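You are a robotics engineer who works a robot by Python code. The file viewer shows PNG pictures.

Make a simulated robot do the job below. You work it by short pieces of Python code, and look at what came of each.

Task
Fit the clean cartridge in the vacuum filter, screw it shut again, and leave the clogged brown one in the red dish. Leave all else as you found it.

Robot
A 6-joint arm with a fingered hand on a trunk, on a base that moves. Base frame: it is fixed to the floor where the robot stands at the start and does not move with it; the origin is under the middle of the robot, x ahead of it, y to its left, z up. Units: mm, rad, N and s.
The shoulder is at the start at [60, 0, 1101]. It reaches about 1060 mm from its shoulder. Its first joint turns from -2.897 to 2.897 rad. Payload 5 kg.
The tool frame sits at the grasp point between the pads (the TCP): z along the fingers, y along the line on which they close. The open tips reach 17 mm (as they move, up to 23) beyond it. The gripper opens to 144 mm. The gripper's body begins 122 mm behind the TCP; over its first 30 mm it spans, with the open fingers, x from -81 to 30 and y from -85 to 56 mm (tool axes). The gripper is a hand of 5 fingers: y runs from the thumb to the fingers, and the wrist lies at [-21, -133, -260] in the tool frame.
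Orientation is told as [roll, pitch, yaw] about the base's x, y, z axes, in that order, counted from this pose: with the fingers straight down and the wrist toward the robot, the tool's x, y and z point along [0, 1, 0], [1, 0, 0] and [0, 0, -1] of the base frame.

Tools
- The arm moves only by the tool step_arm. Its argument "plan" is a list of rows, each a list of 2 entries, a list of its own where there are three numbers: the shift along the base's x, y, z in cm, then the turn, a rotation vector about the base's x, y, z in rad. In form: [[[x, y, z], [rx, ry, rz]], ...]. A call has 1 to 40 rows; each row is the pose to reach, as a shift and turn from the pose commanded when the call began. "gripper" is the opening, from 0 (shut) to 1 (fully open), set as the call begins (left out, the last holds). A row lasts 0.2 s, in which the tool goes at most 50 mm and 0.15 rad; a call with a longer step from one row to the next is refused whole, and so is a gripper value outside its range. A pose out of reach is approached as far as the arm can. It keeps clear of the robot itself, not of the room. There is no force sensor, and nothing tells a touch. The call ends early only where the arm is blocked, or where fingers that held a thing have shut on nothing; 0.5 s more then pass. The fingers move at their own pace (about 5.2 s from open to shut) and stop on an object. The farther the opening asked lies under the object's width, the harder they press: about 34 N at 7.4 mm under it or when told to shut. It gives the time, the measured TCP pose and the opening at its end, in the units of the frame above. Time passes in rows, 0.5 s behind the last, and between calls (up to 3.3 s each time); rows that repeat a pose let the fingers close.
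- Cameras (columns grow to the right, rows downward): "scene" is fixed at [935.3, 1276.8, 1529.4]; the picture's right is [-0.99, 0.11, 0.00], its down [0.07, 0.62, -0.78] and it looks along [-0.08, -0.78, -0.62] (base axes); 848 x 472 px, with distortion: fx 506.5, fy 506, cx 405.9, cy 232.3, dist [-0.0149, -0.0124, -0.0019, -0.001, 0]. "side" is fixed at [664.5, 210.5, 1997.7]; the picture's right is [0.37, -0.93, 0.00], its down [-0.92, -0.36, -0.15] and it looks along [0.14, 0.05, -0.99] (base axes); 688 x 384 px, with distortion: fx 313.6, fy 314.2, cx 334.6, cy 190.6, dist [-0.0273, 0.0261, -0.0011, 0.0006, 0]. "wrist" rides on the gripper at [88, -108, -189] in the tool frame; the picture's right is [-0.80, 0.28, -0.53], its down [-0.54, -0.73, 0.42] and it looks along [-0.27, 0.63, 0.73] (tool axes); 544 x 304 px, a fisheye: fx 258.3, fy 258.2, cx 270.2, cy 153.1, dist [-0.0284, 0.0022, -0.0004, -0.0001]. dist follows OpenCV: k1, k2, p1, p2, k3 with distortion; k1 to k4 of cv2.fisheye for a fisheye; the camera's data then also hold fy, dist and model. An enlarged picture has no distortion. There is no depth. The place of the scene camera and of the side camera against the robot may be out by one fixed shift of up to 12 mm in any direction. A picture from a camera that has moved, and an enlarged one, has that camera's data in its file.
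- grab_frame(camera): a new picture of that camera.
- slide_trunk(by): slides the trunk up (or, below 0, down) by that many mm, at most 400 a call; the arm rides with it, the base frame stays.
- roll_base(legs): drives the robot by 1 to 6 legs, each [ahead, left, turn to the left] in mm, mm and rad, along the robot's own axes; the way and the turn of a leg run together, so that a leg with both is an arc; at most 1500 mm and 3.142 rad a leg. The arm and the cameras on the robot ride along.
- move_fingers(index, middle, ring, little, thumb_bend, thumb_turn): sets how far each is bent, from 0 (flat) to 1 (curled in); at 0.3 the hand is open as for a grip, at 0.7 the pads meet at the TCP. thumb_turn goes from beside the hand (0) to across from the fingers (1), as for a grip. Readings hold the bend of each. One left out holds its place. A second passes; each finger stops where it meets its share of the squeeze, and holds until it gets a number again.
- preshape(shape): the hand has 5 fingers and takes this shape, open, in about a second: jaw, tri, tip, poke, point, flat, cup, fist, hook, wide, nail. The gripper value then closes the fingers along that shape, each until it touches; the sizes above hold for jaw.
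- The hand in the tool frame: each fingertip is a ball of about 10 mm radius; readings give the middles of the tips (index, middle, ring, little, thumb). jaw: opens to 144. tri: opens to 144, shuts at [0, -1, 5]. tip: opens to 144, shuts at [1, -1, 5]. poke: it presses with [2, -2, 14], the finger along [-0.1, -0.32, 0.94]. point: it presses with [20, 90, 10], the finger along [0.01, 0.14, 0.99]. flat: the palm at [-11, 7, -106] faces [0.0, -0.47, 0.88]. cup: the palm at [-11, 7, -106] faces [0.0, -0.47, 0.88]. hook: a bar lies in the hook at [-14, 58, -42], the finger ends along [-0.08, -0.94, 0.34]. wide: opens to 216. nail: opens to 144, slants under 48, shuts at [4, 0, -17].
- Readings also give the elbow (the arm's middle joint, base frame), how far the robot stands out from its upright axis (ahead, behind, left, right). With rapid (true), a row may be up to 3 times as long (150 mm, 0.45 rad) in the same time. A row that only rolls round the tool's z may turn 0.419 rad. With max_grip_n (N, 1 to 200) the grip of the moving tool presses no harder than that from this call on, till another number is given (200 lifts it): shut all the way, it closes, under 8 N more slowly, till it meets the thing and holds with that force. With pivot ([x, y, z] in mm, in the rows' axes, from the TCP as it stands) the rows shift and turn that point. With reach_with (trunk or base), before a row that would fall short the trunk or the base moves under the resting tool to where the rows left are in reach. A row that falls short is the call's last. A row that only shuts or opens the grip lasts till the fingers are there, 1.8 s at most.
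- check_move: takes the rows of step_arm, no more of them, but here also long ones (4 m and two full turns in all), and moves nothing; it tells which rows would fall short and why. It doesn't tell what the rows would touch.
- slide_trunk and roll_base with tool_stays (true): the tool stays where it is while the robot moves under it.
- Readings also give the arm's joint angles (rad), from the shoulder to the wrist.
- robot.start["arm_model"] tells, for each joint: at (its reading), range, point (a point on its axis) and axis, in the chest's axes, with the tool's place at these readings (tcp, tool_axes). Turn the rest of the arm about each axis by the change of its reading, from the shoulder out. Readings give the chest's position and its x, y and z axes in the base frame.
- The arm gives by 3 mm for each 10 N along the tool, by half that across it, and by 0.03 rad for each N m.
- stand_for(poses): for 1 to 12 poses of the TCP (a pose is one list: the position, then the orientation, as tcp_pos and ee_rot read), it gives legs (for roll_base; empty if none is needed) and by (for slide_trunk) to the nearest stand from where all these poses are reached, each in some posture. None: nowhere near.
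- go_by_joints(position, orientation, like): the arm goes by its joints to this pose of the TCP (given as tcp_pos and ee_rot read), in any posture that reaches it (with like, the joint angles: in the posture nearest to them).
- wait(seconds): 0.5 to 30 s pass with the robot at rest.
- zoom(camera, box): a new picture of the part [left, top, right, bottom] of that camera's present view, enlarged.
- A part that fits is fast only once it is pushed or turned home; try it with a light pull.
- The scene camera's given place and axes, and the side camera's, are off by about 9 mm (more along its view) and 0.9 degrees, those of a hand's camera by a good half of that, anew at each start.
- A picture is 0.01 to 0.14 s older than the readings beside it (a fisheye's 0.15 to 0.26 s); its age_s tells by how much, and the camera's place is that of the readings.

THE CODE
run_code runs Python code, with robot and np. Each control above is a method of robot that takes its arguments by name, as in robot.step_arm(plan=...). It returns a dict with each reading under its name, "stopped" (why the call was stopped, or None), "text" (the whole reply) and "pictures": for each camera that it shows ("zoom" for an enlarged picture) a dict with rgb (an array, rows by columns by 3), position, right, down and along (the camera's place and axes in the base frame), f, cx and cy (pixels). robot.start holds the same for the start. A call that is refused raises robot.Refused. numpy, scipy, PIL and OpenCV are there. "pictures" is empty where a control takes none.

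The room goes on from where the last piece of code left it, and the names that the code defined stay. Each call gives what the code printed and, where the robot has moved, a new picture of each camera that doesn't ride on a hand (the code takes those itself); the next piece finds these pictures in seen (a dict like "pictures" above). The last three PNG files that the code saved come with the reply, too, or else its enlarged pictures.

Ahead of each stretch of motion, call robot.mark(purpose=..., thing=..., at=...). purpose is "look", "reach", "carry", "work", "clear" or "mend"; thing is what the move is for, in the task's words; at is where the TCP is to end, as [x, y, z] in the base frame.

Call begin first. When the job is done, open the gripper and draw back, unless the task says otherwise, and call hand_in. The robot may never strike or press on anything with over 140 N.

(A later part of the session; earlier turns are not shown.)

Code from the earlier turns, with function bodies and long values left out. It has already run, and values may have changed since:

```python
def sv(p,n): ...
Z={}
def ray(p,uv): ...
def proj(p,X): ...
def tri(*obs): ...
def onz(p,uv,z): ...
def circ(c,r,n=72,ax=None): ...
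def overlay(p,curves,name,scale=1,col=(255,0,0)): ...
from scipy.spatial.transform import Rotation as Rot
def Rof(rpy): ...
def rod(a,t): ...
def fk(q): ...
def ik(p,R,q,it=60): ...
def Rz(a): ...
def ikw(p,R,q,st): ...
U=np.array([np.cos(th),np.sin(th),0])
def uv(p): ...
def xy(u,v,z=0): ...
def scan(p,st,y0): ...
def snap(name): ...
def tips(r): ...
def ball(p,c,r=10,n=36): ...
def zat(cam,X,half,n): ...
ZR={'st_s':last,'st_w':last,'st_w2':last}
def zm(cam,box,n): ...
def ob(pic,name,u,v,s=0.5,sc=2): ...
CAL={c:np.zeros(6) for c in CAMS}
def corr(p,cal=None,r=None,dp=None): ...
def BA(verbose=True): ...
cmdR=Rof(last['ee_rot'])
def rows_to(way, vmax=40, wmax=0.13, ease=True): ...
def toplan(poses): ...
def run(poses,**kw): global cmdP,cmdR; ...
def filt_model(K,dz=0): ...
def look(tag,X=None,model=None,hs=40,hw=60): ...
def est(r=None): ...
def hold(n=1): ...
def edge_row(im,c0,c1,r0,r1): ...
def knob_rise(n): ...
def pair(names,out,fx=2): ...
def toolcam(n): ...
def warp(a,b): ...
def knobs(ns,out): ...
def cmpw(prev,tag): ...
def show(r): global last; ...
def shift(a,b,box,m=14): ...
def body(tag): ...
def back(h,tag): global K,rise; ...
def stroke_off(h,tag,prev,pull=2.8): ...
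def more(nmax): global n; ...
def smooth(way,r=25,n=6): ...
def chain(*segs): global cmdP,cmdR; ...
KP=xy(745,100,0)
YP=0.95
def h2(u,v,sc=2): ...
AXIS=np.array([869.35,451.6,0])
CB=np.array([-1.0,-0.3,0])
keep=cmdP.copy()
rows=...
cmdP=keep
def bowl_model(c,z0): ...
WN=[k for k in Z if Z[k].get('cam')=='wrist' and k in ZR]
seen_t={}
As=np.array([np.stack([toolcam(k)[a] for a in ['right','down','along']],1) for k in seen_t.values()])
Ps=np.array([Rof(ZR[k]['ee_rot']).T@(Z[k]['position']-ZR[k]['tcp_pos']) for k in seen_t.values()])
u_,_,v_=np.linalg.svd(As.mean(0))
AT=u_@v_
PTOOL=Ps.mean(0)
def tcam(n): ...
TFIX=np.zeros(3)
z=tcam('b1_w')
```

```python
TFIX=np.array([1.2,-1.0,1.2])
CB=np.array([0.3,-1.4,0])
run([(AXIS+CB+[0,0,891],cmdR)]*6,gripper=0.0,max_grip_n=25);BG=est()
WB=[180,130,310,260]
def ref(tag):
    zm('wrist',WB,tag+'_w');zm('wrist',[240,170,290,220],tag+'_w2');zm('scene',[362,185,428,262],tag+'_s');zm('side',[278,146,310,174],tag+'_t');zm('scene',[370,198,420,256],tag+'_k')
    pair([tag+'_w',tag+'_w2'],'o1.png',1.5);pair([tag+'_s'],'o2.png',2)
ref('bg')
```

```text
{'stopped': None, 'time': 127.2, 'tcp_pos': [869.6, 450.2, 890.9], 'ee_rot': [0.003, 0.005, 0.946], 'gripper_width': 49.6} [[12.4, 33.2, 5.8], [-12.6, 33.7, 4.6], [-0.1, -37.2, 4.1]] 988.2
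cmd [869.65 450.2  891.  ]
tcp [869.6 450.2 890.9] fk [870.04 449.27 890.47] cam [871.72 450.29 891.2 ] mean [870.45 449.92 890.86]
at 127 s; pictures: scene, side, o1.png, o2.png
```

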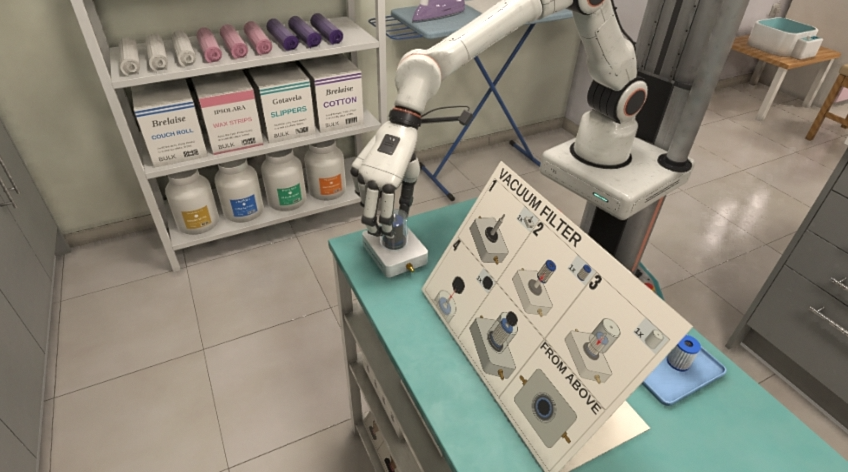

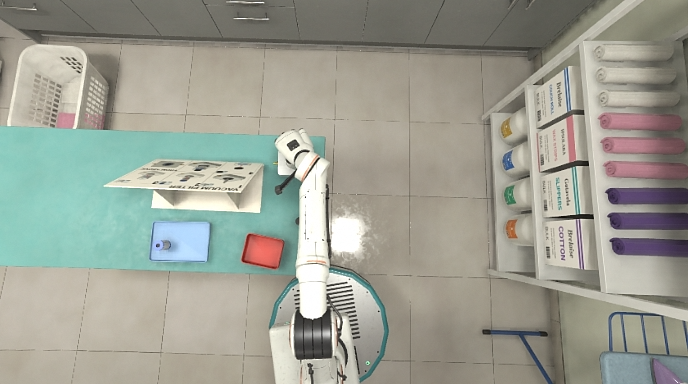

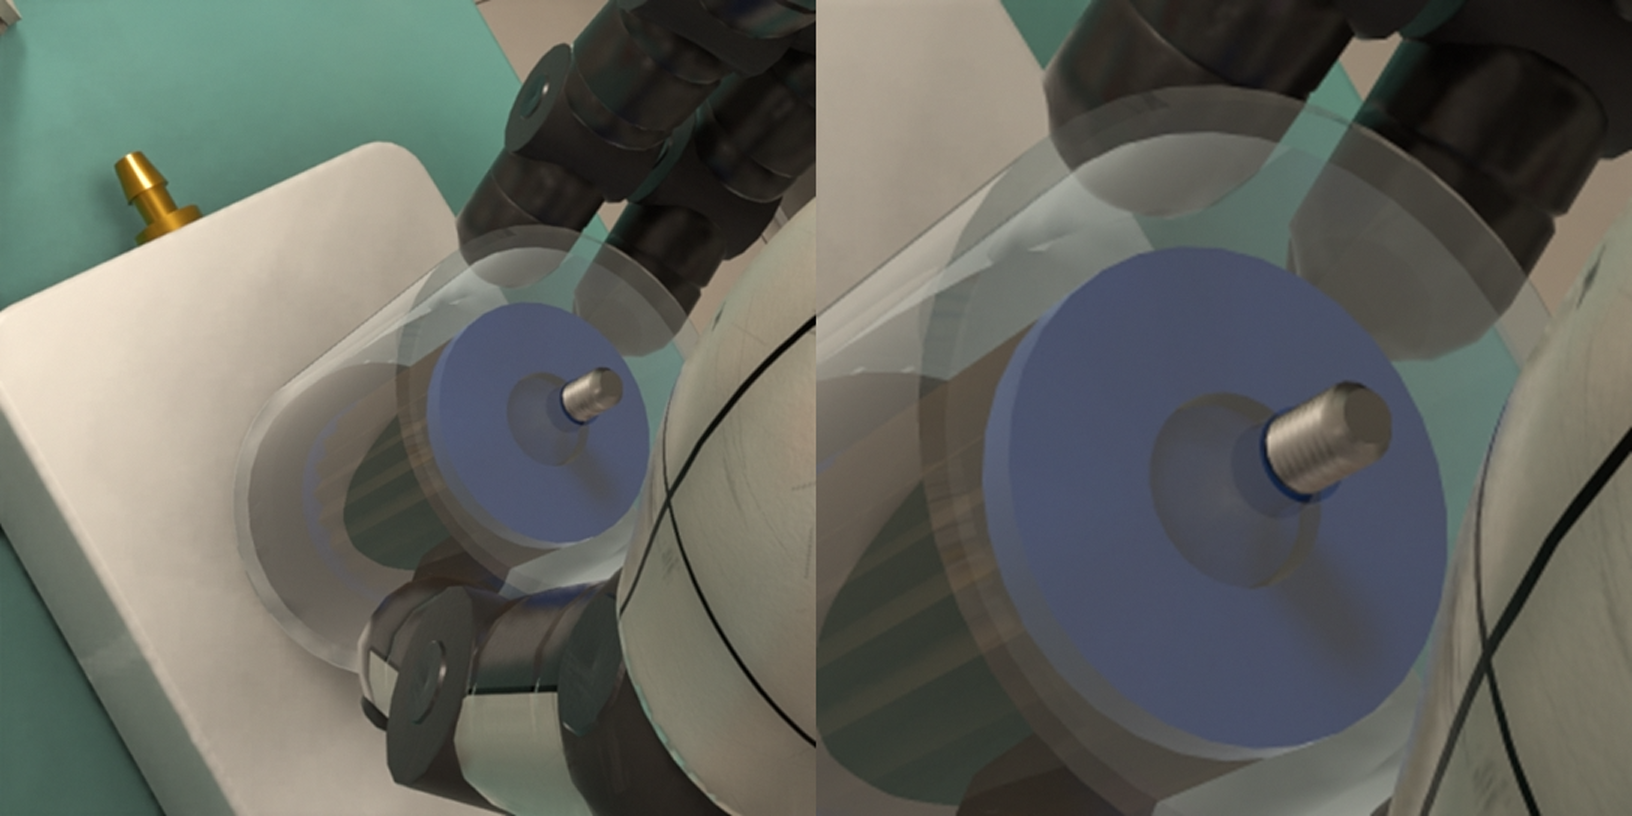

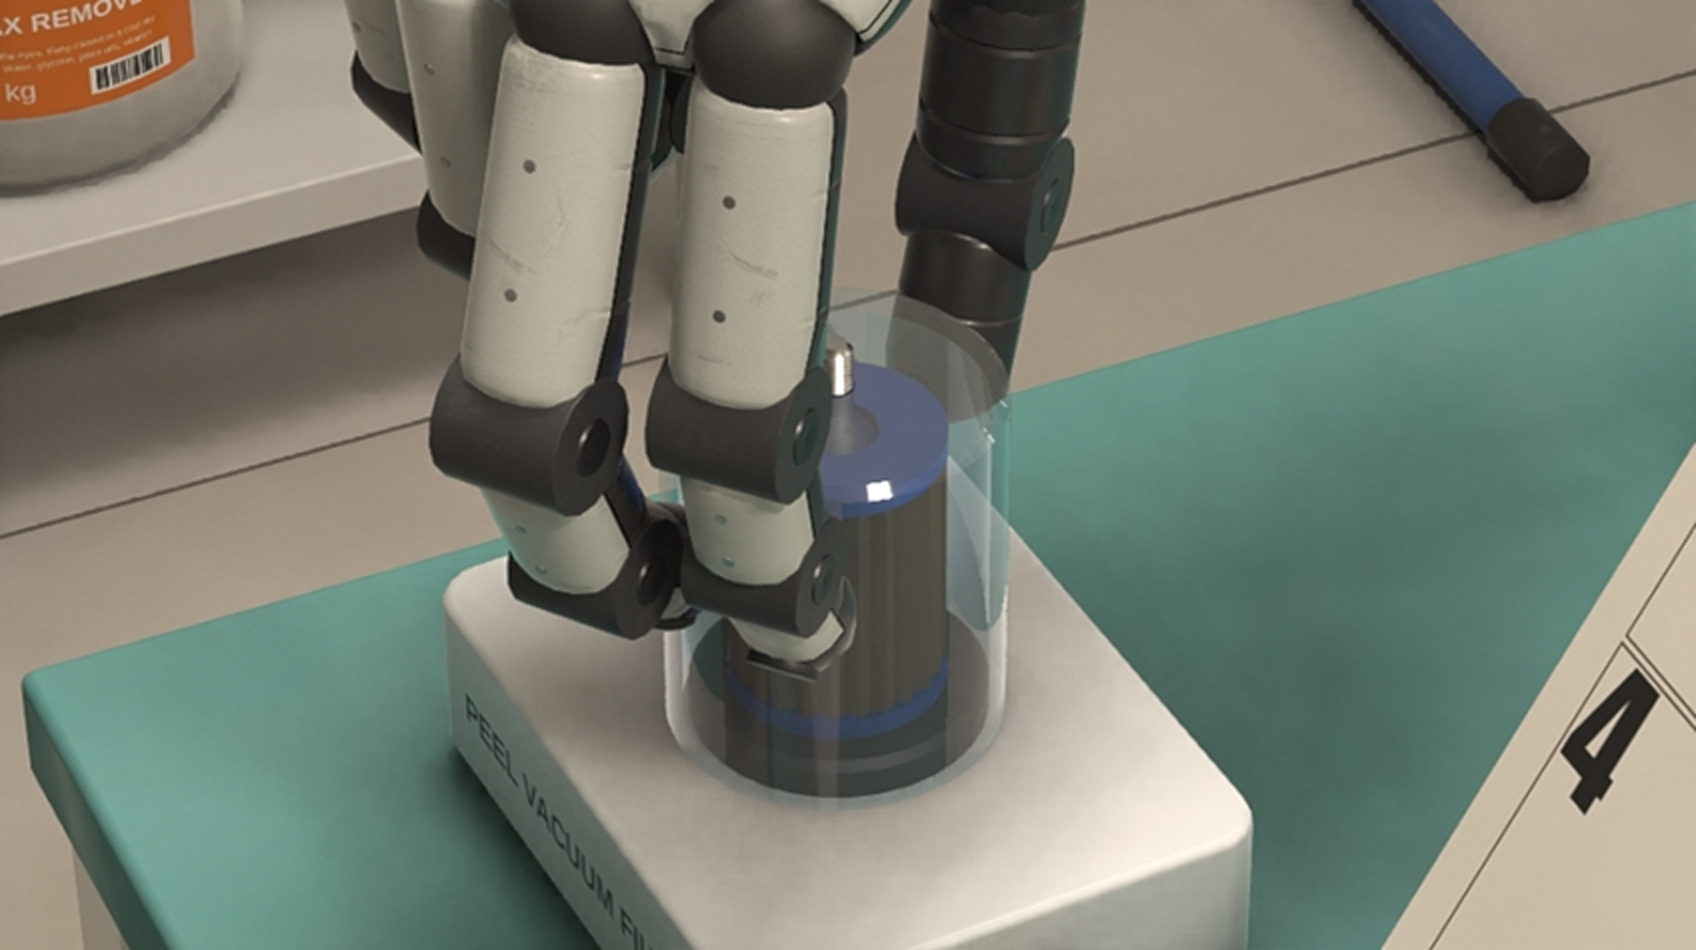

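```python
BP=xy(850,110,0)
robot.mark(purpose='carry',thing='clear bowl of the vacuum filter',at=[BP[0],BP[1],853])
run([(AXIS+CB+[0,0,891+z],cmdR) for z in (1.5,3.5,6,9,12,15)]);est();ref('bl');print(body('bl_k')[0])
```

```text
{'stopped': None, 'time': 128.9, 'tcp_pos': [870.5, 450.0, 904.5], 'ee_rot': [0.001, 0.003, 0.946], 'gripper_width': 48.4} [[12.7, 33.8, 6.0], [-11.6, 34.5, 5.0], [-0.1, -37.2, 4.1]] 988.2
cmd [869.65 450.2  906.  ]
tcp [870.5 450.  904.5] fk [870.28 449.84 906.55] cam [873.44 449.97 905.99] mean [871.41 449.94 905.68]
[869.12 451.44 923.34]
at 129 s; pictures: scene, side, o1.png, o2.png
```

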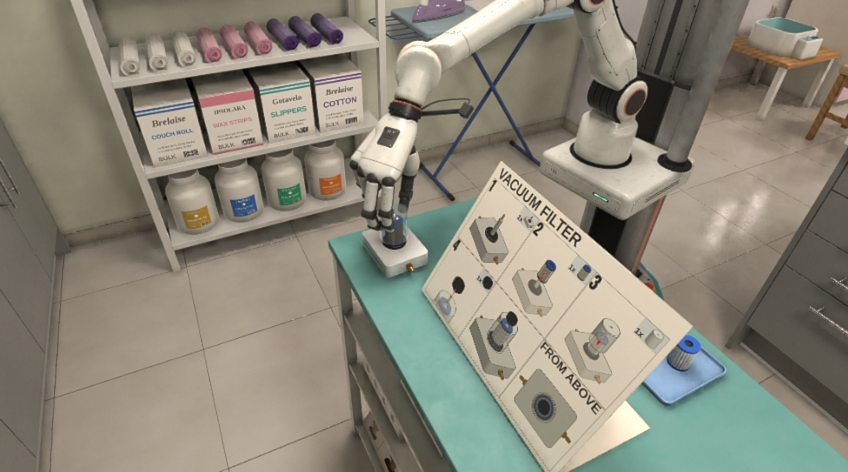

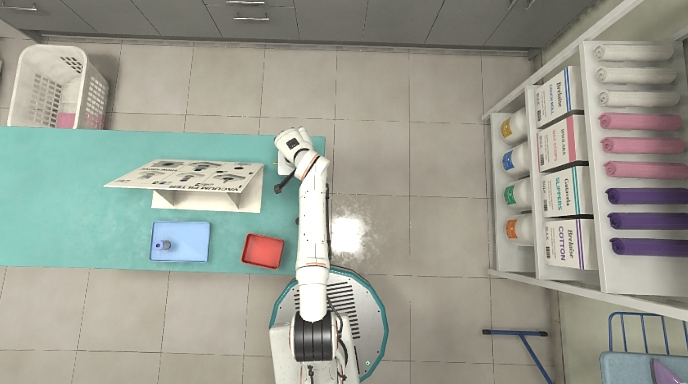

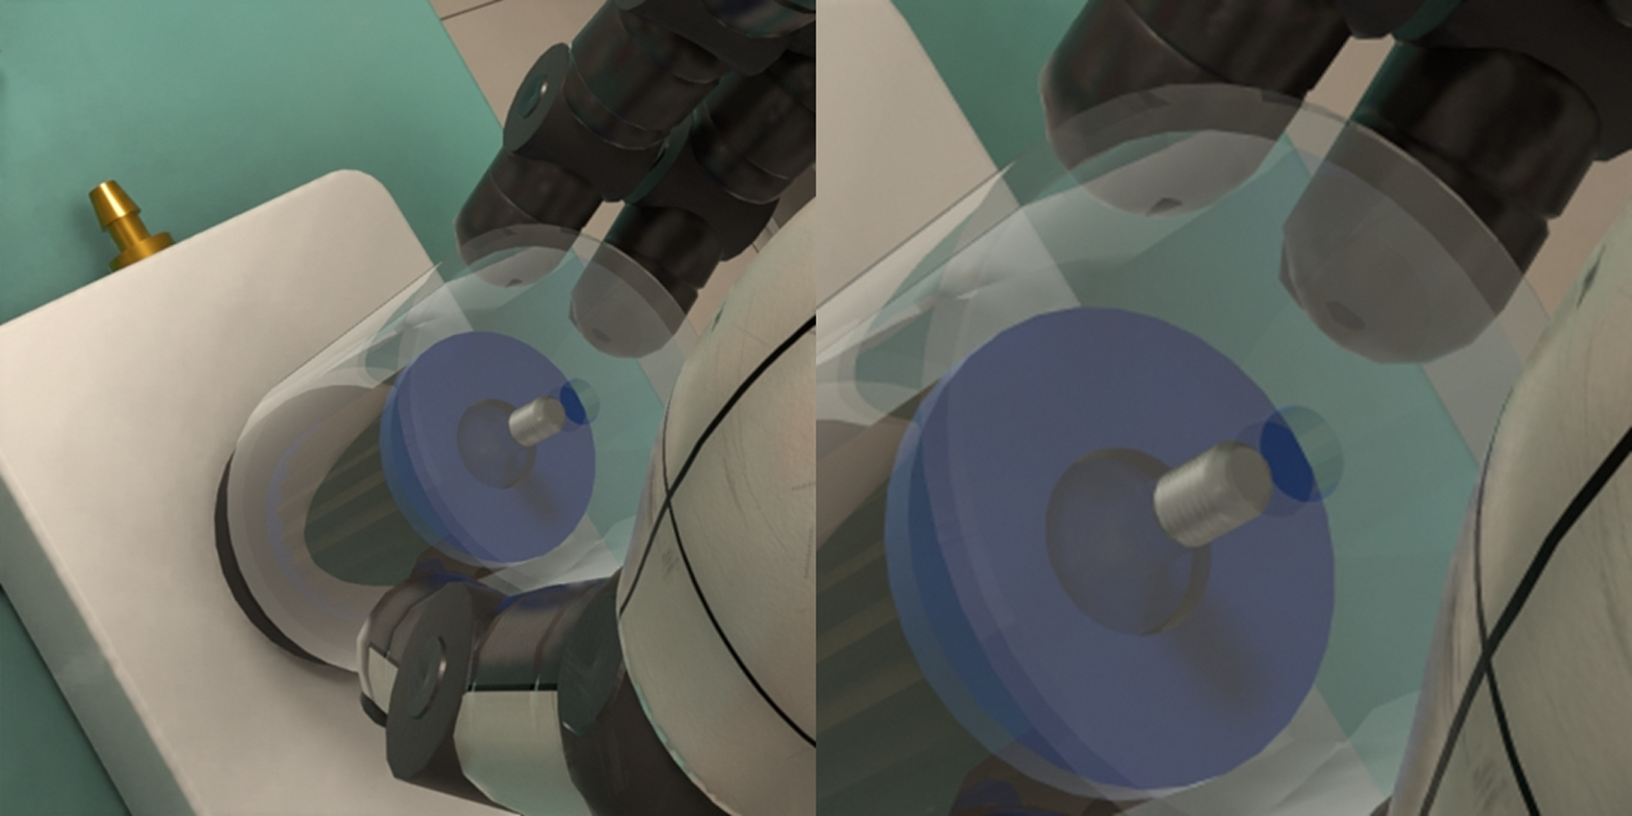

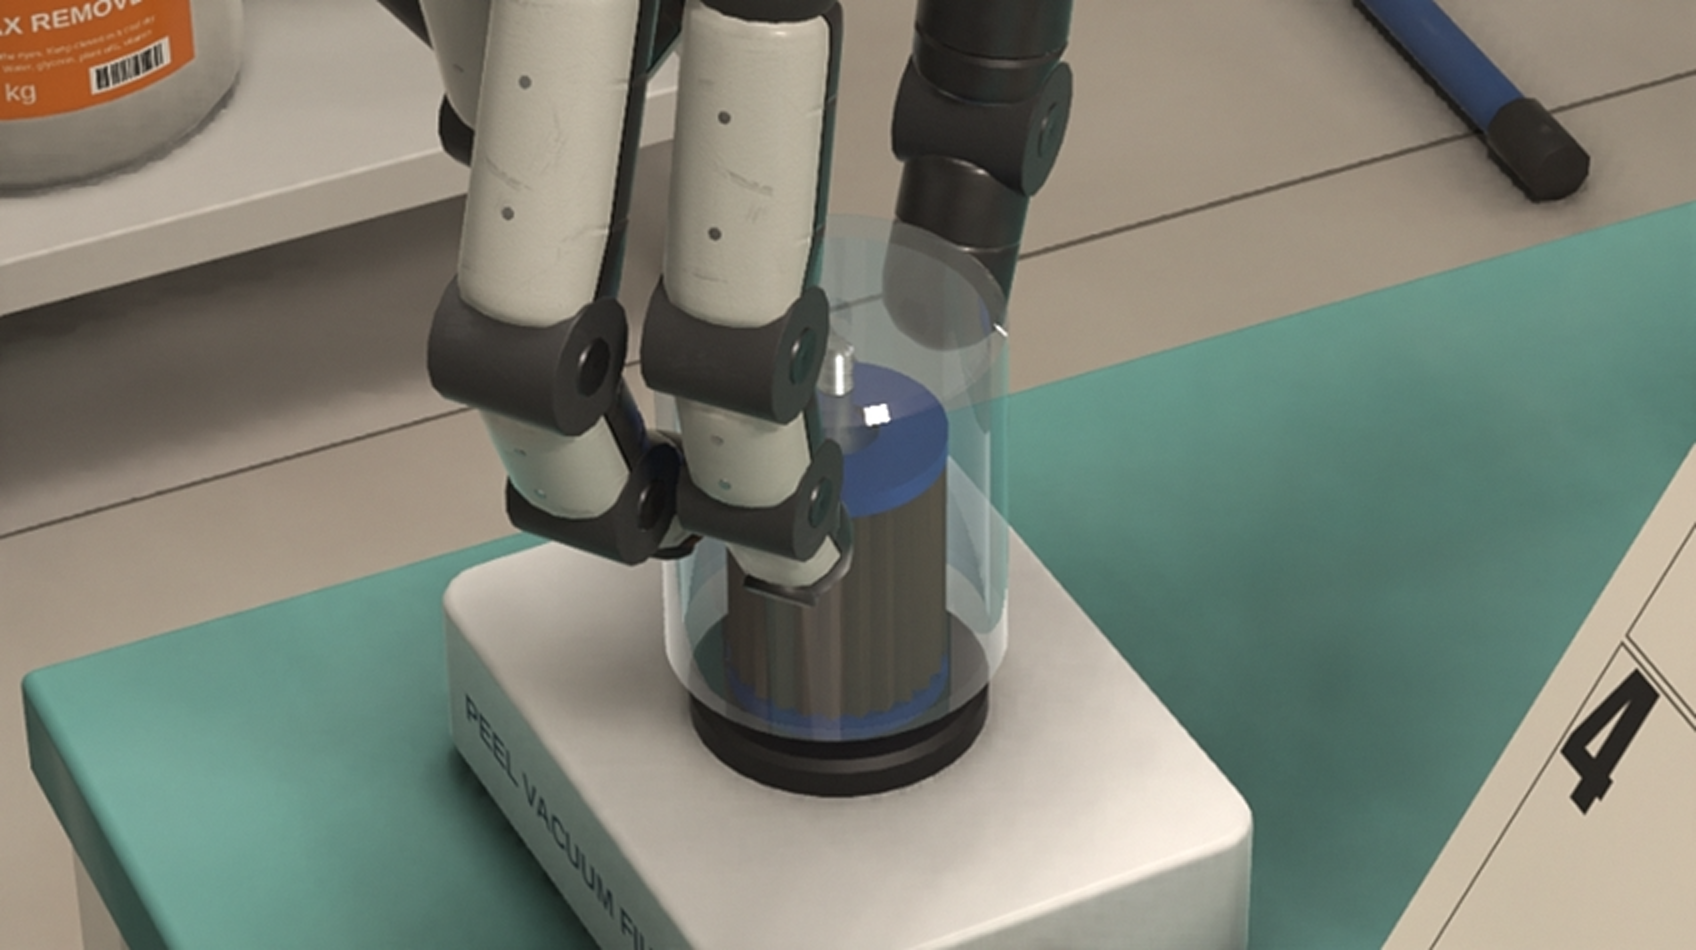

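```python
BP=xy(835,110,0)
robot.mark(purpose='carry',thing='clear bowl of the vacuum filter',at=[BP[0],BP[1],853])
A=AXIS+CB
rows=chain(([(A+[0,0,978],YP)],dict(vmax=15,ease=False)),([(A+[0,0,1002],YP),(BP+[0,0,990],YP),(BP+[0,0,875],YP)],dict(r=[20,40],vmax=25,ease=False)))
rows+=[(BP+[0,0,z],cmdR) for z in (864,858,854.5,852.4)]
print([np.r_[uv(p),p[2]].round() for p,_ in rows])
run(rows);BPE=est()
zm('wrist',WB,'bd_w');pair(['bl_w','bd_w'],'o1.png',1.3)
zat('scene',BP+[0,0,835],55,'bd_s');overlay(corr('bd_s'),bowl_model(BP,800),'o2.png',2)
```

```text
[array([970., 131., 920.]), array([970., 131., 935.]), array([970., 131., 949.]), array([970., 131., 964.]), array([970., 131., 978.]), array([963., 130., 997.]), array([940., 126., 999.]), array([918., 123., 997.]), array([895., 119., 995.]), array([872., 116., 993.]), array([851., 112., 986.]), array([838., 110., 967.]), array([835., 110., 944.]), array([835., 110., 921.]), array([835., 110., 898.]), array([835., 110., 875.]), array([835., 110., 864.]), array([835., 110., 858.]), array([835., 110., 854.]), array([835., 110., 852.])]
{'stopped': None, 'time': 133.0, 'tcp_pos': [750.9, 384.9, 853.8], 'ee_rot': [0.001, 0.003, 0.946], 'gripper_width': 48.4} [[12.7, 33.8, 6.0], [-11.6, 34.5, 5.0], [-0.1, -37.2, 4.1]] 988.3
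cmd [749.08 384.97 852.4 ]
tcp [750.9 384.9 853.8] fk [749.38 385.4  855.39] cam [751.64 384.97 854.19] mean [750.64 385.09 854.46]
at 133 s; pictures: scene, side, o1.png, o2.png
```

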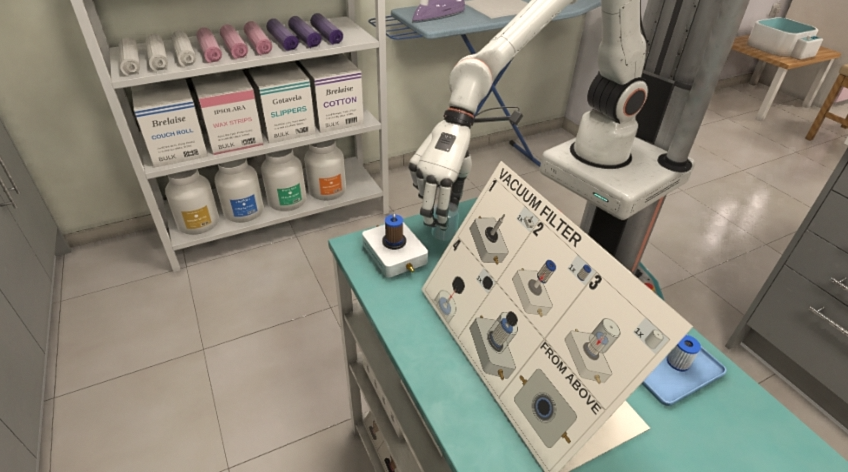

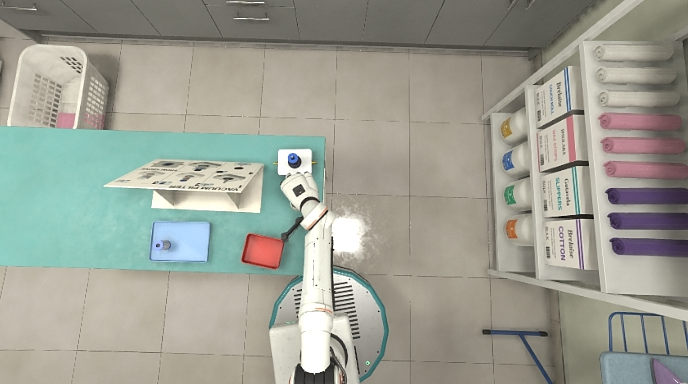

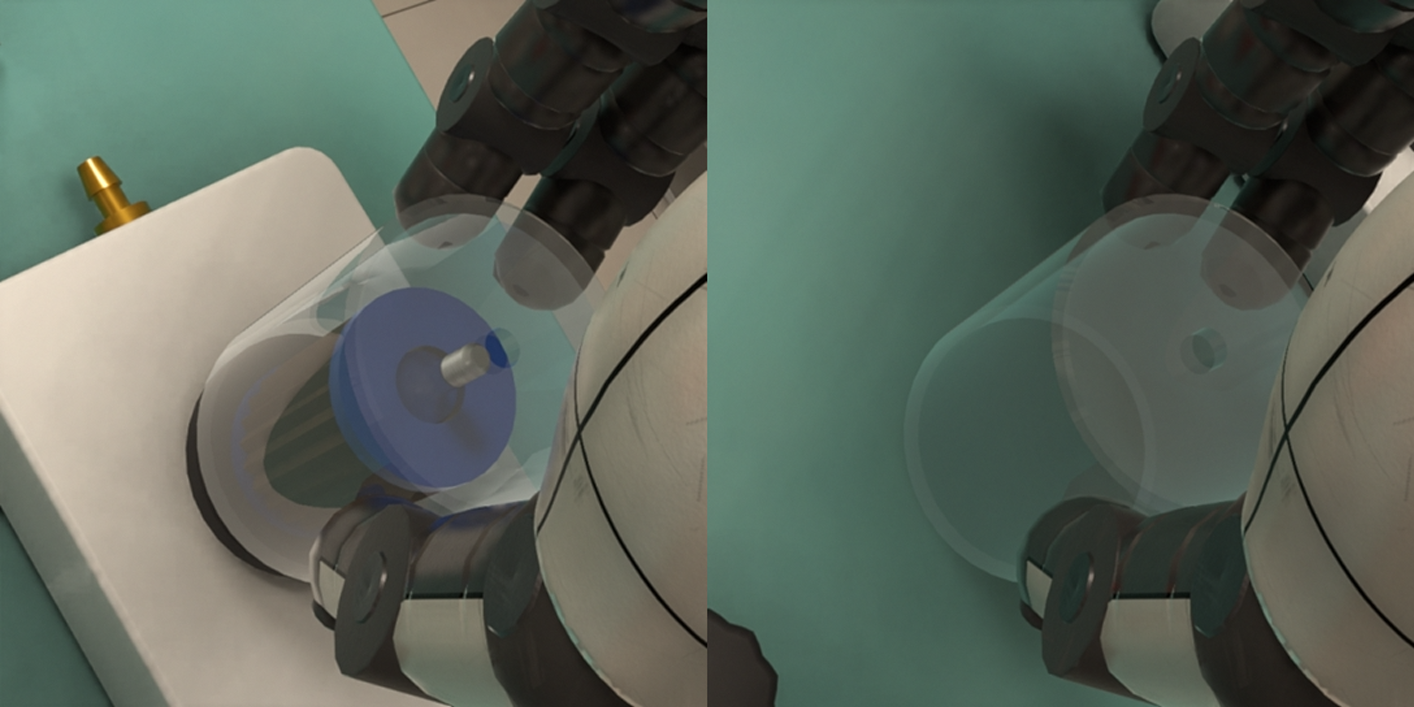

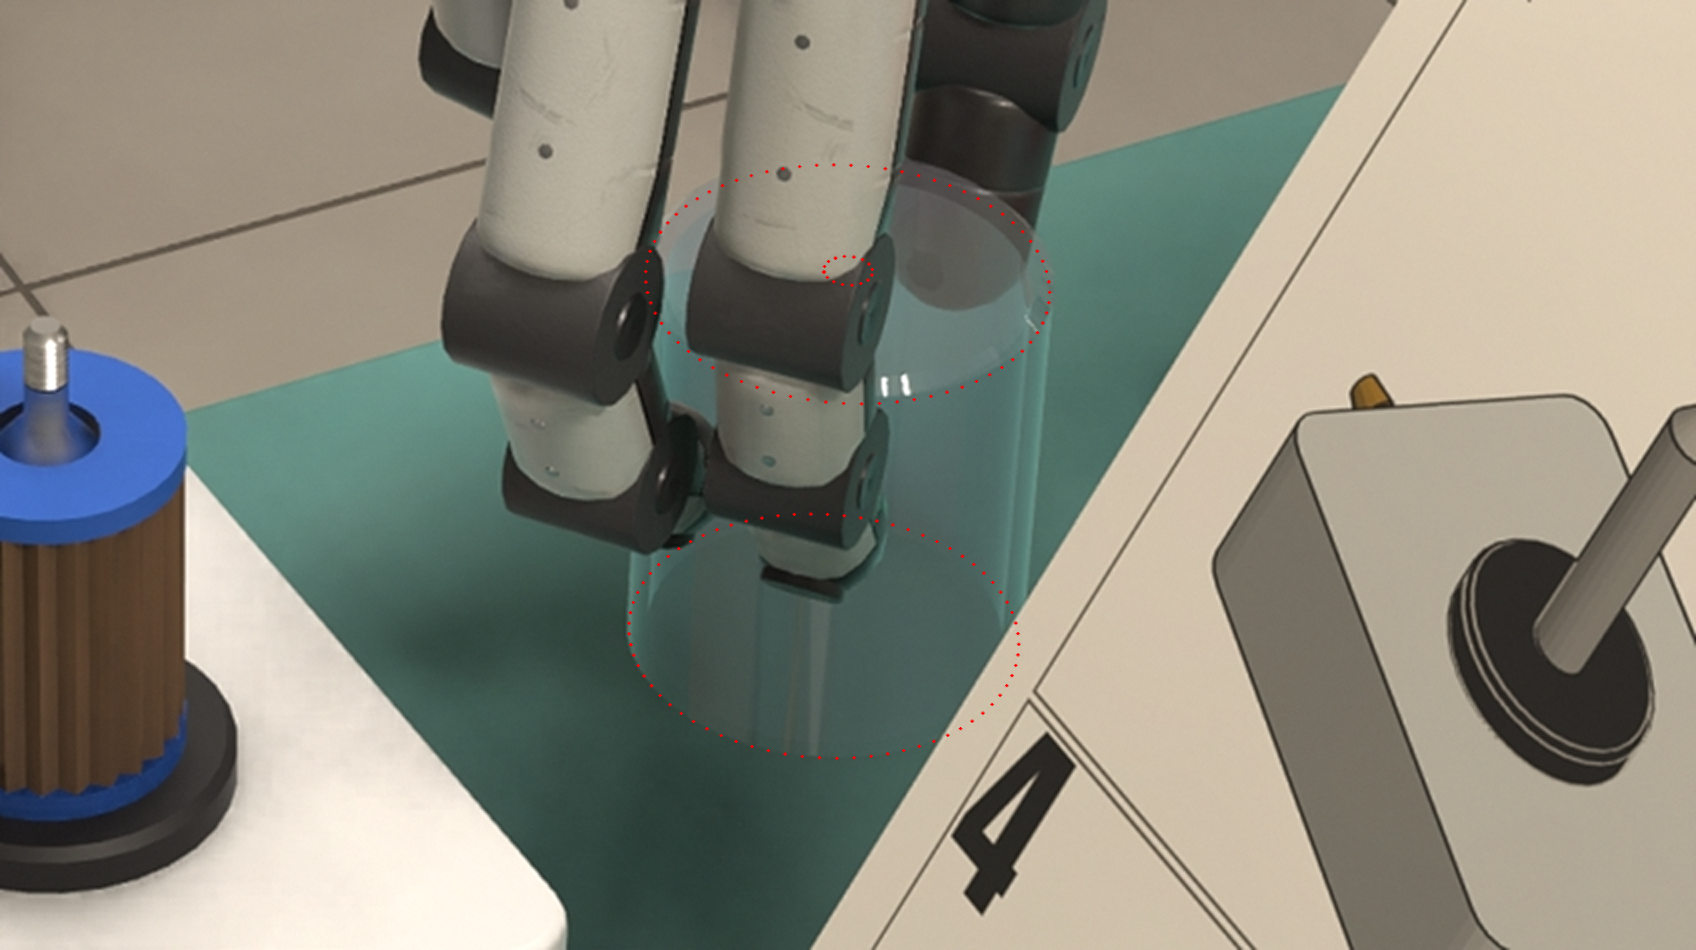

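```python
robot.mark(purpose='clear',thing='clear bowl of the vacuum filter',at=[BP[0],BP[1],900])
run([(BP+[0,0,853.6],cmdR)]*3,gripper=0.48);BPE=est();zm('wrist',WB,'br_w')
robot.mark(purpose='reach',thing='clogged brown cartridge',at=[869,451,886])
rows=chain(([(BP+[0,0,925],YP),(A+[0,0,968]-60*U,YP),(A+[0,0,960],YP),(A+[0,0,915],YP)],dict(r=[25,20,20],vmax=28)),([(A+[0,0,886],YP)],dict(vmax=14)))
print([np.r_[uv(p),p[2]].round() for p,_ in rows])
run(rows);est();ref('c0');pair(['br_w','c0_w'],'o1.png',1.4)
```

```text
{'stopped': None, 'time': 134.1, 'tcp_pos': [749.1, 385.3, 852.4], 'ee_rot': [0.003, 0.005, 0.946], 'gripper_width': 66.4} [[11.6, 44.2, 6.5], [-11.5, 45.5, 6.0], [0.1, -47.2, 4.1]] 988.1
cmd [749.08 384.97 853.6 ]
tcp [749.1 385.3 852.4] fk [748.68 383.83 853.48] cam [750.82 384.59 854.5 ] mean [749.53 384.57 853.46]
[array([835., 110., 866.]), array([835., 110., 891.]), array([839., 111., 916.]), array([855., 116., 934.]), array([876., 121., 948.]), array([897., 127., 960.]), array([921., 130., 966.]), array([946., 131., 963.]), array([968., 131., 952.]), array([970., 131., 928.]), array([970., 131., 915.]), array([970., 131., 910.]), array([970., 131., 900.]), array([970., 131., 891.]), array([970., 131., 886.])]
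{'stopped': None, 'time': 137.5, 'tcp_pos': [869.5, 450.8, 885.8], 'ee_rot': [0.003, 0.005, 0.946], 'gripper_width': 69.6} [[11.7, 44.9, 5.8], [-11.5, 45.5, 6.0], [0.7, -45.6, 3.9]] 988.2
cmd [869.65 450.2  886.  ]
tcp [869.5 450.8 885.8] fk [869.79 450.68 886.93] cam [871.62 450.29 886.  ] mean [870.3  450.59 886.24]
at 138 s; pictures: scene, side, o2.png, o1.png
```

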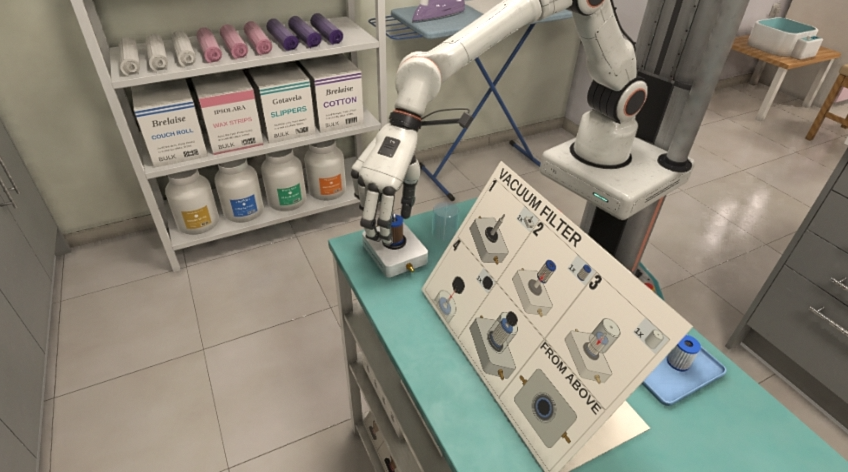

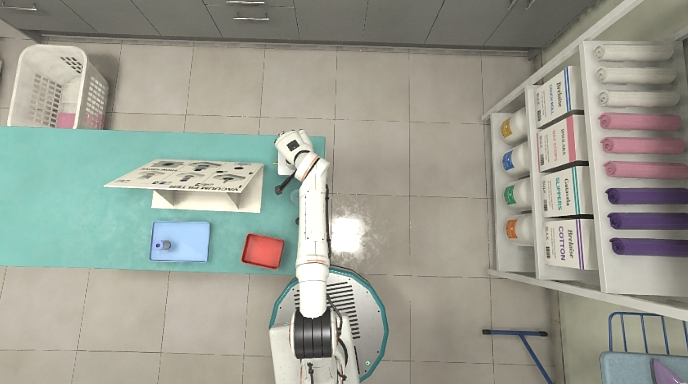

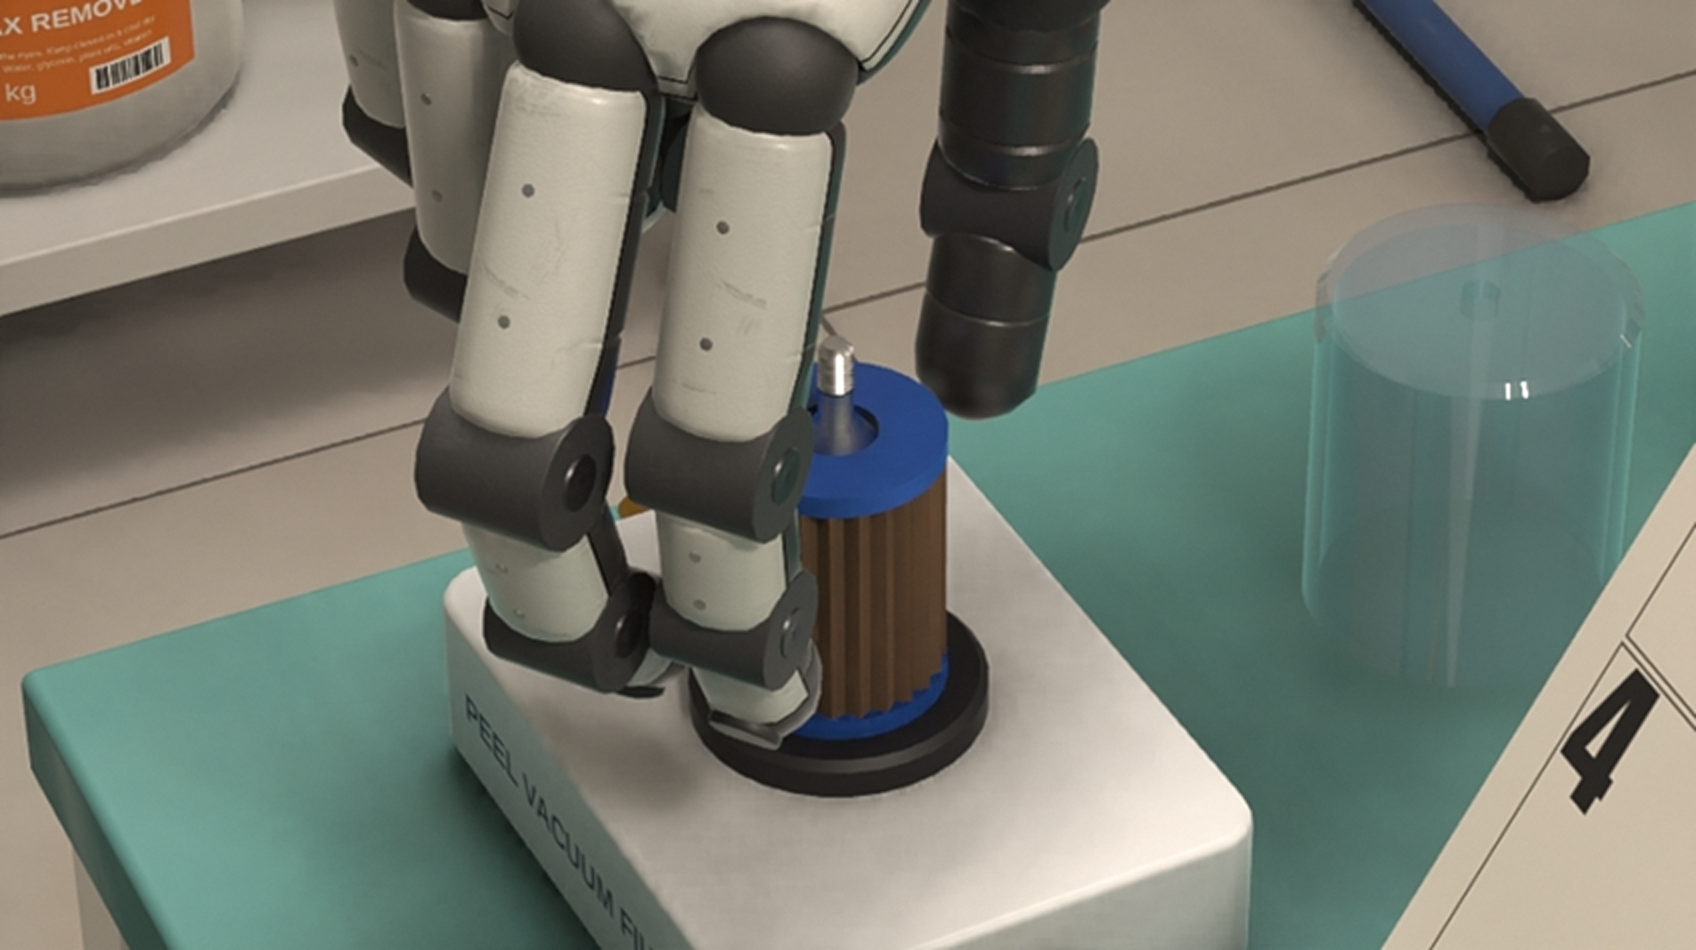

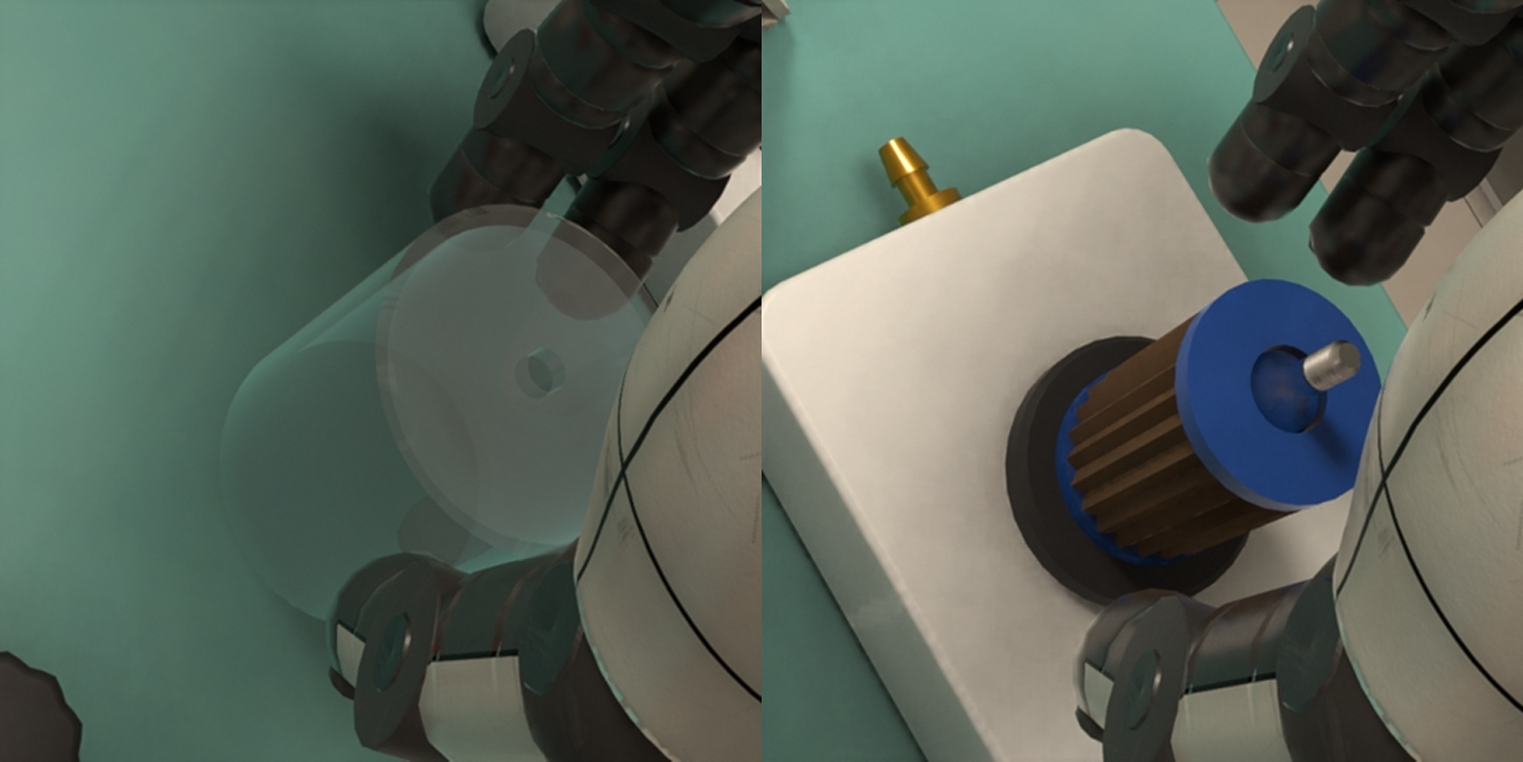

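```python
run(hold(1),gripper=0.0,max_grip_n=15)
CG=est();ref('cg')
a,b=corr('st_w3'),corr('red_t')
cs=[tri((a,h2(*p)),(b,h2(*q))) for p,q in [((130,117),(247,509)),((378,60),(313,208)),((502,198),(693,280)),((297,288),(630,583))]];print(cs)
RP=np.mean([c[0] for c in cs],0);print(RP,uv(RP));RP[2]=0
rows=chain(([(A+[0,0,892],YP)],dict(vmax=4,ease=False)),([(A+[0,0,965],YP)],dict(vmax=13,ease=False)),([(A+[0,0,985],YP),(xy(700,135,945),YP),(RP+[0,0,905],YP),(RP+[0,0,865],YP)],dict(r=[15,50,20],vmax=30,ease=False)))
rows+=[(RP+[0,0,z],cmdR) for z in (855,849,845.5,843.2)]
print([np.r_[uv(p),p[2]].round() for p,_ in rows]);print(robot.check_move(plan=toplan(rows))['text'])
```

```text
{'stopped': None, 'time': 139.6, 'tcp_pos': [869.5, 450.8, 886.0], 'ee_rot': [0.003, 0.005, 0.946], 'gripper_width': 29.5} [[12.2, 22.1, 6.1], [-13.0, 22.0, 6.3], [0.8, -28.9, 4.4]] 988.2
cmd [869.65 450.2  886.  ]
tcp [869.5 450.8 886. ] fk [868.99 450.75 886.1 ] cam [871.52 450.29 886.  ] mean [870.   450.61 886.03]
[(array([454.66, 486.5 , 830.96]), [0.3, 0.3]), (array([553.48, 508.91, 823.41]), [0.3, 0.3]), (array([578.1 , 380.77, 811.19]), [0.8, 0.8]), (array([479.53, 358.22, 827.14]), [0.3, 0.3])]
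[516.44 433.6  823.17] [632.36 234.19]
[array([970., 131., 889.]), array([970., 131., 892.]), array([970., 131., 904.]), array([970., 131., 916.]), array([970., 131., 928.]), array([970., 131., 941.]), array([970., 131., 953.]), array([970., 131., 965.]), array([954., 131., 982.]), array([925., 131., 978.]), array([896., 132., 974.]), array([867., 132., 970.]), array([838., 133., 965.]), array([809., 133., 961.]), array([780., 134., 957.]), array([751., 134., 953.]), array([722., 138., 947.]), array([697., 150., 940.]), array([677., 170., 931.]), array([661., 193., 922.]), array([645., 216., 913.]), array([633., 233., 894.]), array([632., 234., 865.]), array([632., 234., 855.]), array([632., 234., 849.]), array([632., 234., 846.]), array([632., 234., 843.])]
every row is in reach
fingertips at the last pose, as now bent (base frame): [[520.0, 459.0, 837.0], [540.0, 444.0, 837.0], [540.0, 406.0, 928.0], [553.0, 396.0, 937.0], [499.0, 411.0, 839.0]]
at 140 s; pictures: scene, side, o1.png, o2.png
```

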